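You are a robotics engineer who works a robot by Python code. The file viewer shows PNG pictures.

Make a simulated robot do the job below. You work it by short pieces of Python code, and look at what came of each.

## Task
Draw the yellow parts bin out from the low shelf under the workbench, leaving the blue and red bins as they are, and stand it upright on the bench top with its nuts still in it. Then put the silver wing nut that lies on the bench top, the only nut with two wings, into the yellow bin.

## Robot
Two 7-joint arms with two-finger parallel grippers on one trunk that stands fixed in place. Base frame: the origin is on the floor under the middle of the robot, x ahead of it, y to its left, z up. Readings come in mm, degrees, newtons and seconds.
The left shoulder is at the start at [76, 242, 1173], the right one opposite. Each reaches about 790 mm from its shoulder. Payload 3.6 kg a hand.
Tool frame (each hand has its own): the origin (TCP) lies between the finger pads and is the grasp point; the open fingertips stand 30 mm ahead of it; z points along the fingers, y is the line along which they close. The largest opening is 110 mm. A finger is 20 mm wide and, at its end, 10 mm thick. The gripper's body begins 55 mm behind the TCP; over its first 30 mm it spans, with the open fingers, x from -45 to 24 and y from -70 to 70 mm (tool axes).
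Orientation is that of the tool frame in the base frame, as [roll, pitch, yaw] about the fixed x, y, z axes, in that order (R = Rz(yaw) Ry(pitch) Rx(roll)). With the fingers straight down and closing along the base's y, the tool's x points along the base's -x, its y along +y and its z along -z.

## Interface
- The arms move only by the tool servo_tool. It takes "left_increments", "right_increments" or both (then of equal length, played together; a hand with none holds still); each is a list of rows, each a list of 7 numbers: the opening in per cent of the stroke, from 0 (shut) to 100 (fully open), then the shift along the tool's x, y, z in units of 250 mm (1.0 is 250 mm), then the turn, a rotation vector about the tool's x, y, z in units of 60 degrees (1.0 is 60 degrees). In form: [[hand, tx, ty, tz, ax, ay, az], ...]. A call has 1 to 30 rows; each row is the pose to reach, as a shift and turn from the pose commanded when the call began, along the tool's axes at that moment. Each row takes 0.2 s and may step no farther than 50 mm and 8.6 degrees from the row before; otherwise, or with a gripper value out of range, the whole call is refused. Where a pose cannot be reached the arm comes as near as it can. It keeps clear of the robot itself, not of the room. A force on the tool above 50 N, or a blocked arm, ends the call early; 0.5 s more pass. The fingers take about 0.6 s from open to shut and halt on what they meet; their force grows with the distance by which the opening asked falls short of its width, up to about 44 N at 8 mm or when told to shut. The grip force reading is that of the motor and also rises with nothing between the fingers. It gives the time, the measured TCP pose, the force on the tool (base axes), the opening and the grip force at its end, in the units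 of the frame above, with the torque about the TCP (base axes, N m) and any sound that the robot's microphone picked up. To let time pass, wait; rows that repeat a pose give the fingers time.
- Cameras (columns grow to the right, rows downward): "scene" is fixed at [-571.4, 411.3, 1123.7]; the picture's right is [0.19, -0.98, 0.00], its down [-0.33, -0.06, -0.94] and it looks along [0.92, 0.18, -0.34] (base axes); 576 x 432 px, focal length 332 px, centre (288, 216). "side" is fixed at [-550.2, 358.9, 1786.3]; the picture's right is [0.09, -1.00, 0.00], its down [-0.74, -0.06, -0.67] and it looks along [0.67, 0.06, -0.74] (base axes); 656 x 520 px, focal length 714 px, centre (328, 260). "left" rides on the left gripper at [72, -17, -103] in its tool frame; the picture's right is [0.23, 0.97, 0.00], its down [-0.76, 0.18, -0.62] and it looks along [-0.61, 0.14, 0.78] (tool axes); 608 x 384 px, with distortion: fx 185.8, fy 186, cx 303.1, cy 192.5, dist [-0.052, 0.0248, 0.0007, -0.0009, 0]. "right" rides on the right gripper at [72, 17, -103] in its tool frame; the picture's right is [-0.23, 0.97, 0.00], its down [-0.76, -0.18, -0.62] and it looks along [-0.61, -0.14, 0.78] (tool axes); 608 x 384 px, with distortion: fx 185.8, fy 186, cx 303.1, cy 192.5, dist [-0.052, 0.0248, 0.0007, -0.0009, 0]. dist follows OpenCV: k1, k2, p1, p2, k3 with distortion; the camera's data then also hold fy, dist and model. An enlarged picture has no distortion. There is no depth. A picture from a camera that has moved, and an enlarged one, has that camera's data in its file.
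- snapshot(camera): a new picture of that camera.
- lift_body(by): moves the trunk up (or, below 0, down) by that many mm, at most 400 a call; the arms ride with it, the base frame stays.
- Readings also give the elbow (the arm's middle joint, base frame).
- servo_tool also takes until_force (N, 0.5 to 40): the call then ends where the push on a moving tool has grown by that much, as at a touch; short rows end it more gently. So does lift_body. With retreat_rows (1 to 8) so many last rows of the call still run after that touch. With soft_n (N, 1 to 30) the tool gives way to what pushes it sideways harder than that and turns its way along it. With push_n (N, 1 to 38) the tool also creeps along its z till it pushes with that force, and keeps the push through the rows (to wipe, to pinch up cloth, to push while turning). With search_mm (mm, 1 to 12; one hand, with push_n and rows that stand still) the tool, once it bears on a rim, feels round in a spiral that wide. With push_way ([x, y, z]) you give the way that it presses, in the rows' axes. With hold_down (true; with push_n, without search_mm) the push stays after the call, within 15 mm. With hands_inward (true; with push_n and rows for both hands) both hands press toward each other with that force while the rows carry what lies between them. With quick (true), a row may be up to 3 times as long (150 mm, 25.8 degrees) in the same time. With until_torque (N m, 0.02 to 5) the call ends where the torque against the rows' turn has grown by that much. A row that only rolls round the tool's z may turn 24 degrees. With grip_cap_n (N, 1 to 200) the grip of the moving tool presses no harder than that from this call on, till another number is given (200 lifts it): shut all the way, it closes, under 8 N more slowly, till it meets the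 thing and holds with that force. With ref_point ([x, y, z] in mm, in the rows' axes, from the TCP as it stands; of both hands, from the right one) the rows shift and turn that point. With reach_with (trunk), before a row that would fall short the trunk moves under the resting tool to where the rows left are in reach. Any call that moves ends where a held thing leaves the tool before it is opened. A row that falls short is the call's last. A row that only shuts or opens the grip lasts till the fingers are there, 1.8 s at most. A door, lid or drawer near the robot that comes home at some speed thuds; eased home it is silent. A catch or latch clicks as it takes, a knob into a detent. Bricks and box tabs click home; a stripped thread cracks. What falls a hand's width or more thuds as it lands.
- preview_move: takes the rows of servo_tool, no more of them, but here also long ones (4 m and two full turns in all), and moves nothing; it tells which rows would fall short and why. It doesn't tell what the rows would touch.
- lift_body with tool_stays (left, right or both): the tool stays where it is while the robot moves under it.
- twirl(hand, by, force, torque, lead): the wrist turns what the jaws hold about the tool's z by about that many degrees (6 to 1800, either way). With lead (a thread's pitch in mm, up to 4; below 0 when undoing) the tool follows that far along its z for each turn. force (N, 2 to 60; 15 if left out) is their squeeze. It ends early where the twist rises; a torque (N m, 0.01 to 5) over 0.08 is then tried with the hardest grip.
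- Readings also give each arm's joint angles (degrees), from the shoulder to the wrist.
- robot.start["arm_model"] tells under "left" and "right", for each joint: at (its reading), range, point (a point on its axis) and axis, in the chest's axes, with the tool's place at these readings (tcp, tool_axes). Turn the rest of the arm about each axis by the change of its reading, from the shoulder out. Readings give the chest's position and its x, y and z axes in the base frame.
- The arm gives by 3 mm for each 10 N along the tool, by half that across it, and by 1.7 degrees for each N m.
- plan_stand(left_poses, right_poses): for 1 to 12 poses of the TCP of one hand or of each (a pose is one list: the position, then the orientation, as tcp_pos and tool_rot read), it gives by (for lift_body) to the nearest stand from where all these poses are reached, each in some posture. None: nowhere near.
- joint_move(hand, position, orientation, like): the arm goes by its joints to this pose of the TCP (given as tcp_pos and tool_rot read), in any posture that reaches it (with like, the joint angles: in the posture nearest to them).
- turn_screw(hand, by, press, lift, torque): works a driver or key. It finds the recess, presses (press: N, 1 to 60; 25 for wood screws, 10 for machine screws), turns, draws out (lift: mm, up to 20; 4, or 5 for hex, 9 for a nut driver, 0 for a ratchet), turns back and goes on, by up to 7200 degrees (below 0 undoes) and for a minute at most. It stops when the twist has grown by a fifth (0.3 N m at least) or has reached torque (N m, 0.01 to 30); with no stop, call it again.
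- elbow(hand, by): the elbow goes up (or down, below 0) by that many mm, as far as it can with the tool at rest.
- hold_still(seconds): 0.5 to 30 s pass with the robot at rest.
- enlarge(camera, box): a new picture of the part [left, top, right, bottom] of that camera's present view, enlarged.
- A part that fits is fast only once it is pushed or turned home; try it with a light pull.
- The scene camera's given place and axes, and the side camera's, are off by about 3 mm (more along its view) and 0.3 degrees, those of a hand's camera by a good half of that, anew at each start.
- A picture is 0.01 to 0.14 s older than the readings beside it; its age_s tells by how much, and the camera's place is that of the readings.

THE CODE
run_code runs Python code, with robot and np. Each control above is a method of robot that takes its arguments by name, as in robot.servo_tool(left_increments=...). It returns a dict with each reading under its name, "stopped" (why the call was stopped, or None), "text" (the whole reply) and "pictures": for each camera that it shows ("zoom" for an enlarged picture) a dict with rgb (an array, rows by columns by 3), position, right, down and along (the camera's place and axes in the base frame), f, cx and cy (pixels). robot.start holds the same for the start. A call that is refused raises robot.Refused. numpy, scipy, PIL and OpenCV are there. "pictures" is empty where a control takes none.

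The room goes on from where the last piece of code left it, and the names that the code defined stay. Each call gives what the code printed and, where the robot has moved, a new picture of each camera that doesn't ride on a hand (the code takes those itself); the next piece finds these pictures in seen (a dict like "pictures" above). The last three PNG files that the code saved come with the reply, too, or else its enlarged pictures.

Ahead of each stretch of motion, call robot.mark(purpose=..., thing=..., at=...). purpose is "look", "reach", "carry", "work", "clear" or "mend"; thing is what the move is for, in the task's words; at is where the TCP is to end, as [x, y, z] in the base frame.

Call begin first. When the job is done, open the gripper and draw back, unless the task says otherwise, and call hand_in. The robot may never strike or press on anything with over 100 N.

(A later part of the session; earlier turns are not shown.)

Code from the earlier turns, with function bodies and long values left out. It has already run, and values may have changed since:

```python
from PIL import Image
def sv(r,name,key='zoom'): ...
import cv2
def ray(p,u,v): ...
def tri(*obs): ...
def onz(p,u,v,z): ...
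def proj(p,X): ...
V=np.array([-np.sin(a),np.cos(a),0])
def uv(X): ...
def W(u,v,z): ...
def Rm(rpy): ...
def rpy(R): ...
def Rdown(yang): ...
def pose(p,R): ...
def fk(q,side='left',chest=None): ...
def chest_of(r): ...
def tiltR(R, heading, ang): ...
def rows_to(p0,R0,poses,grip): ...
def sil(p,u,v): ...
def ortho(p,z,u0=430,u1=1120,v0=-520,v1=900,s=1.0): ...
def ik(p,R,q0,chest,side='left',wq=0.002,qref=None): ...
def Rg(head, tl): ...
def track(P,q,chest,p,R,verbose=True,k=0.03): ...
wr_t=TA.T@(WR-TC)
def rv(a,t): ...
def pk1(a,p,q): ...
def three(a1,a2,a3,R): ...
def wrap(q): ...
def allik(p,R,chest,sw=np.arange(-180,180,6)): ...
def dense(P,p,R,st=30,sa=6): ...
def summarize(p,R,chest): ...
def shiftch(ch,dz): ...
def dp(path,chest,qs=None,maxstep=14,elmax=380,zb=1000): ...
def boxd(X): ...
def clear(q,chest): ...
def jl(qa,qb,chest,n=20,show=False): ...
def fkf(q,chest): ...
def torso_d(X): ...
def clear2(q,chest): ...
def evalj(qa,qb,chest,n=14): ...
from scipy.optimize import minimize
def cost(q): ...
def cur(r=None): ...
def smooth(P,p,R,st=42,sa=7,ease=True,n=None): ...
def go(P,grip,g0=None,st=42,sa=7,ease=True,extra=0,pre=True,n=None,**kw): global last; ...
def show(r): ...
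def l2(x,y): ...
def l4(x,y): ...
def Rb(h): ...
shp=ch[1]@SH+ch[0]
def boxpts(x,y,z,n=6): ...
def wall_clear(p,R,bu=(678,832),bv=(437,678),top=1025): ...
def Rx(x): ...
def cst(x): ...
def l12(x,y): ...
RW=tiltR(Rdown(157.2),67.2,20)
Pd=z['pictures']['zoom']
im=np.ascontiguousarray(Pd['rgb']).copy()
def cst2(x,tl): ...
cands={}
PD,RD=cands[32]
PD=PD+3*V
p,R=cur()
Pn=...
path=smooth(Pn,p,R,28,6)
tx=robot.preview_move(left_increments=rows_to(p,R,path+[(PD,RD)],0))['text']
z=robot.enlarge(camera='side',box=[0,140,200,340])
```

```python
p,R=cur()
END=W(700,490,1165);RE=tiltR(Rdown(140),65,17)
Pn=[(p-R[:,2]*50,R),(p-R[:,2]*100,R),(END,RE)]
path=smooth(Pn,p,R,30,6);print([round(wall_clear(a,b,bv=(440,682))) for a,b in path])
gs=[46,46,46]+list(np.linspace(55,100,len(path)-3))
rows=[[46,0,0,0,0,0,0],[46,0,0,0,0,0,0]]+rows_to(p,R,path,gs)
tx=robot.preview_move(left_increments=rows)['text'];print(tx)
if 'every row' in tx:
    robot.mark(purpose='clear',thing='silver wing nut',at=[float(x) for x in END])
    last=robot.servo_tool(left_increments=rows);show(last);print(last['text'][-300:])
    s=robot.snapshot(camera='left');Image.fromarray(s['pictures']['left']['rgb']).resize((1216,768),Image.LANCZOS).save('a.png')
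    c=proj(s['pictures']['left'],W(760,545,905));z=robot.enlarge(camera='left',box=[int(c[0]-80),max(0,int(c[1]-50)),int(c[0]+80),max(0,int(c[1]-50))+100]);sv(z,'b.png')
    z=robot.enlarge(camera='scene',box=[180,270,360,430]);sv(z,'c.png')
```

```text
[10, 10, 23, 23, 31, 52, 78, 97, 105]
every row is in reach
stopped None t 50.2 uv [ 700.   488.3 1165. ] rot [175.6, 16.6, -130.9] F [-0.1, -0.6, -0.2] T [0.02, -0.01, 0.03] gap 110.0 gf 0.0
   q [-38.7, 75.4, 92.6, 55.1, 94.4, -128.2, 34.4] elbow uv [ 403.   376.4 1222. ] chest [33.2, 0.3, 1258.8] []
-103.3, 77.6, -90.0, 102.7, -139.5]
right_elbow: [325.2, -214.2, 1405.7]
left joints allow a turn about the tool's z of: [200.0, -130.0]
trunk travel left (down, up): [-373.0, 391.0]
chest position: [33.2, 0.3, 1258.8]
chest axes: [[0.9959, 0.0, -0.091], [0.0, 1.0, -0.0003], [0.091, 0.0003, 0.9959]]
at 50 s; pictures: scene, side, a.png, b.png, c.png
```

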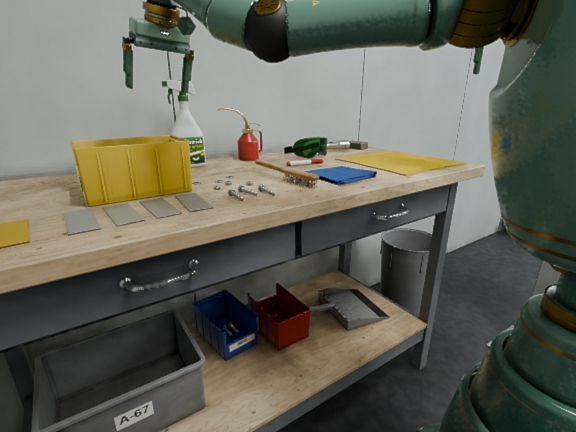

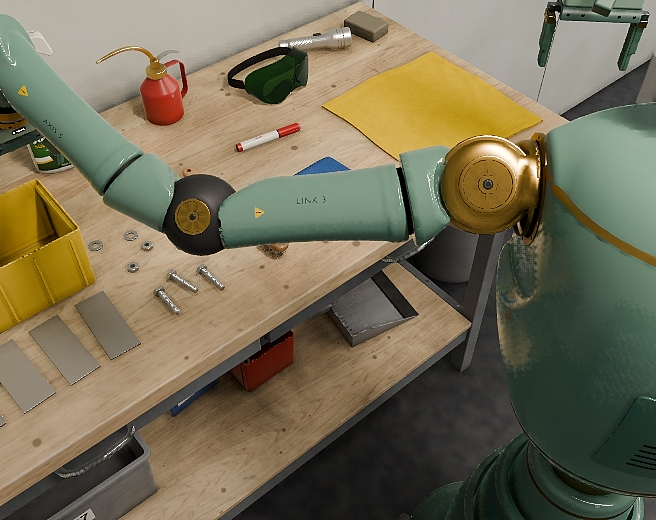

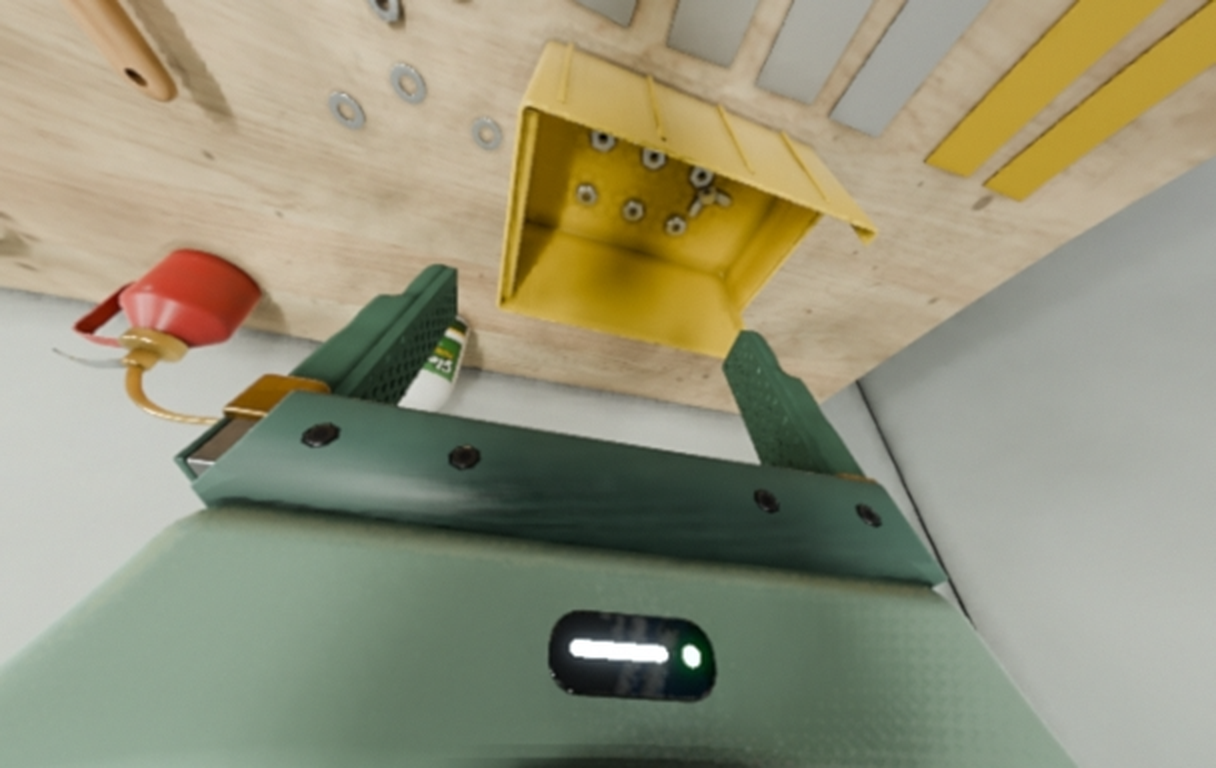

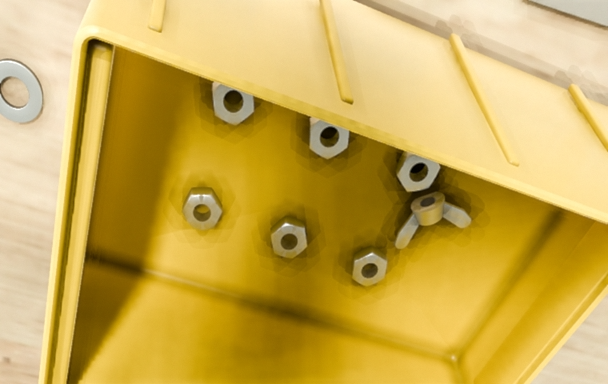

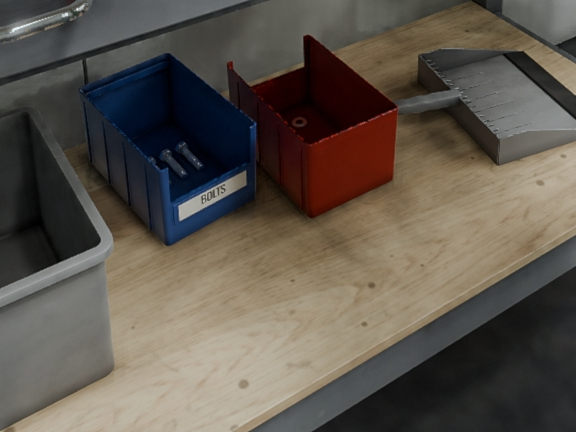

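Request:
hand_in()

```text
Handed in.
```

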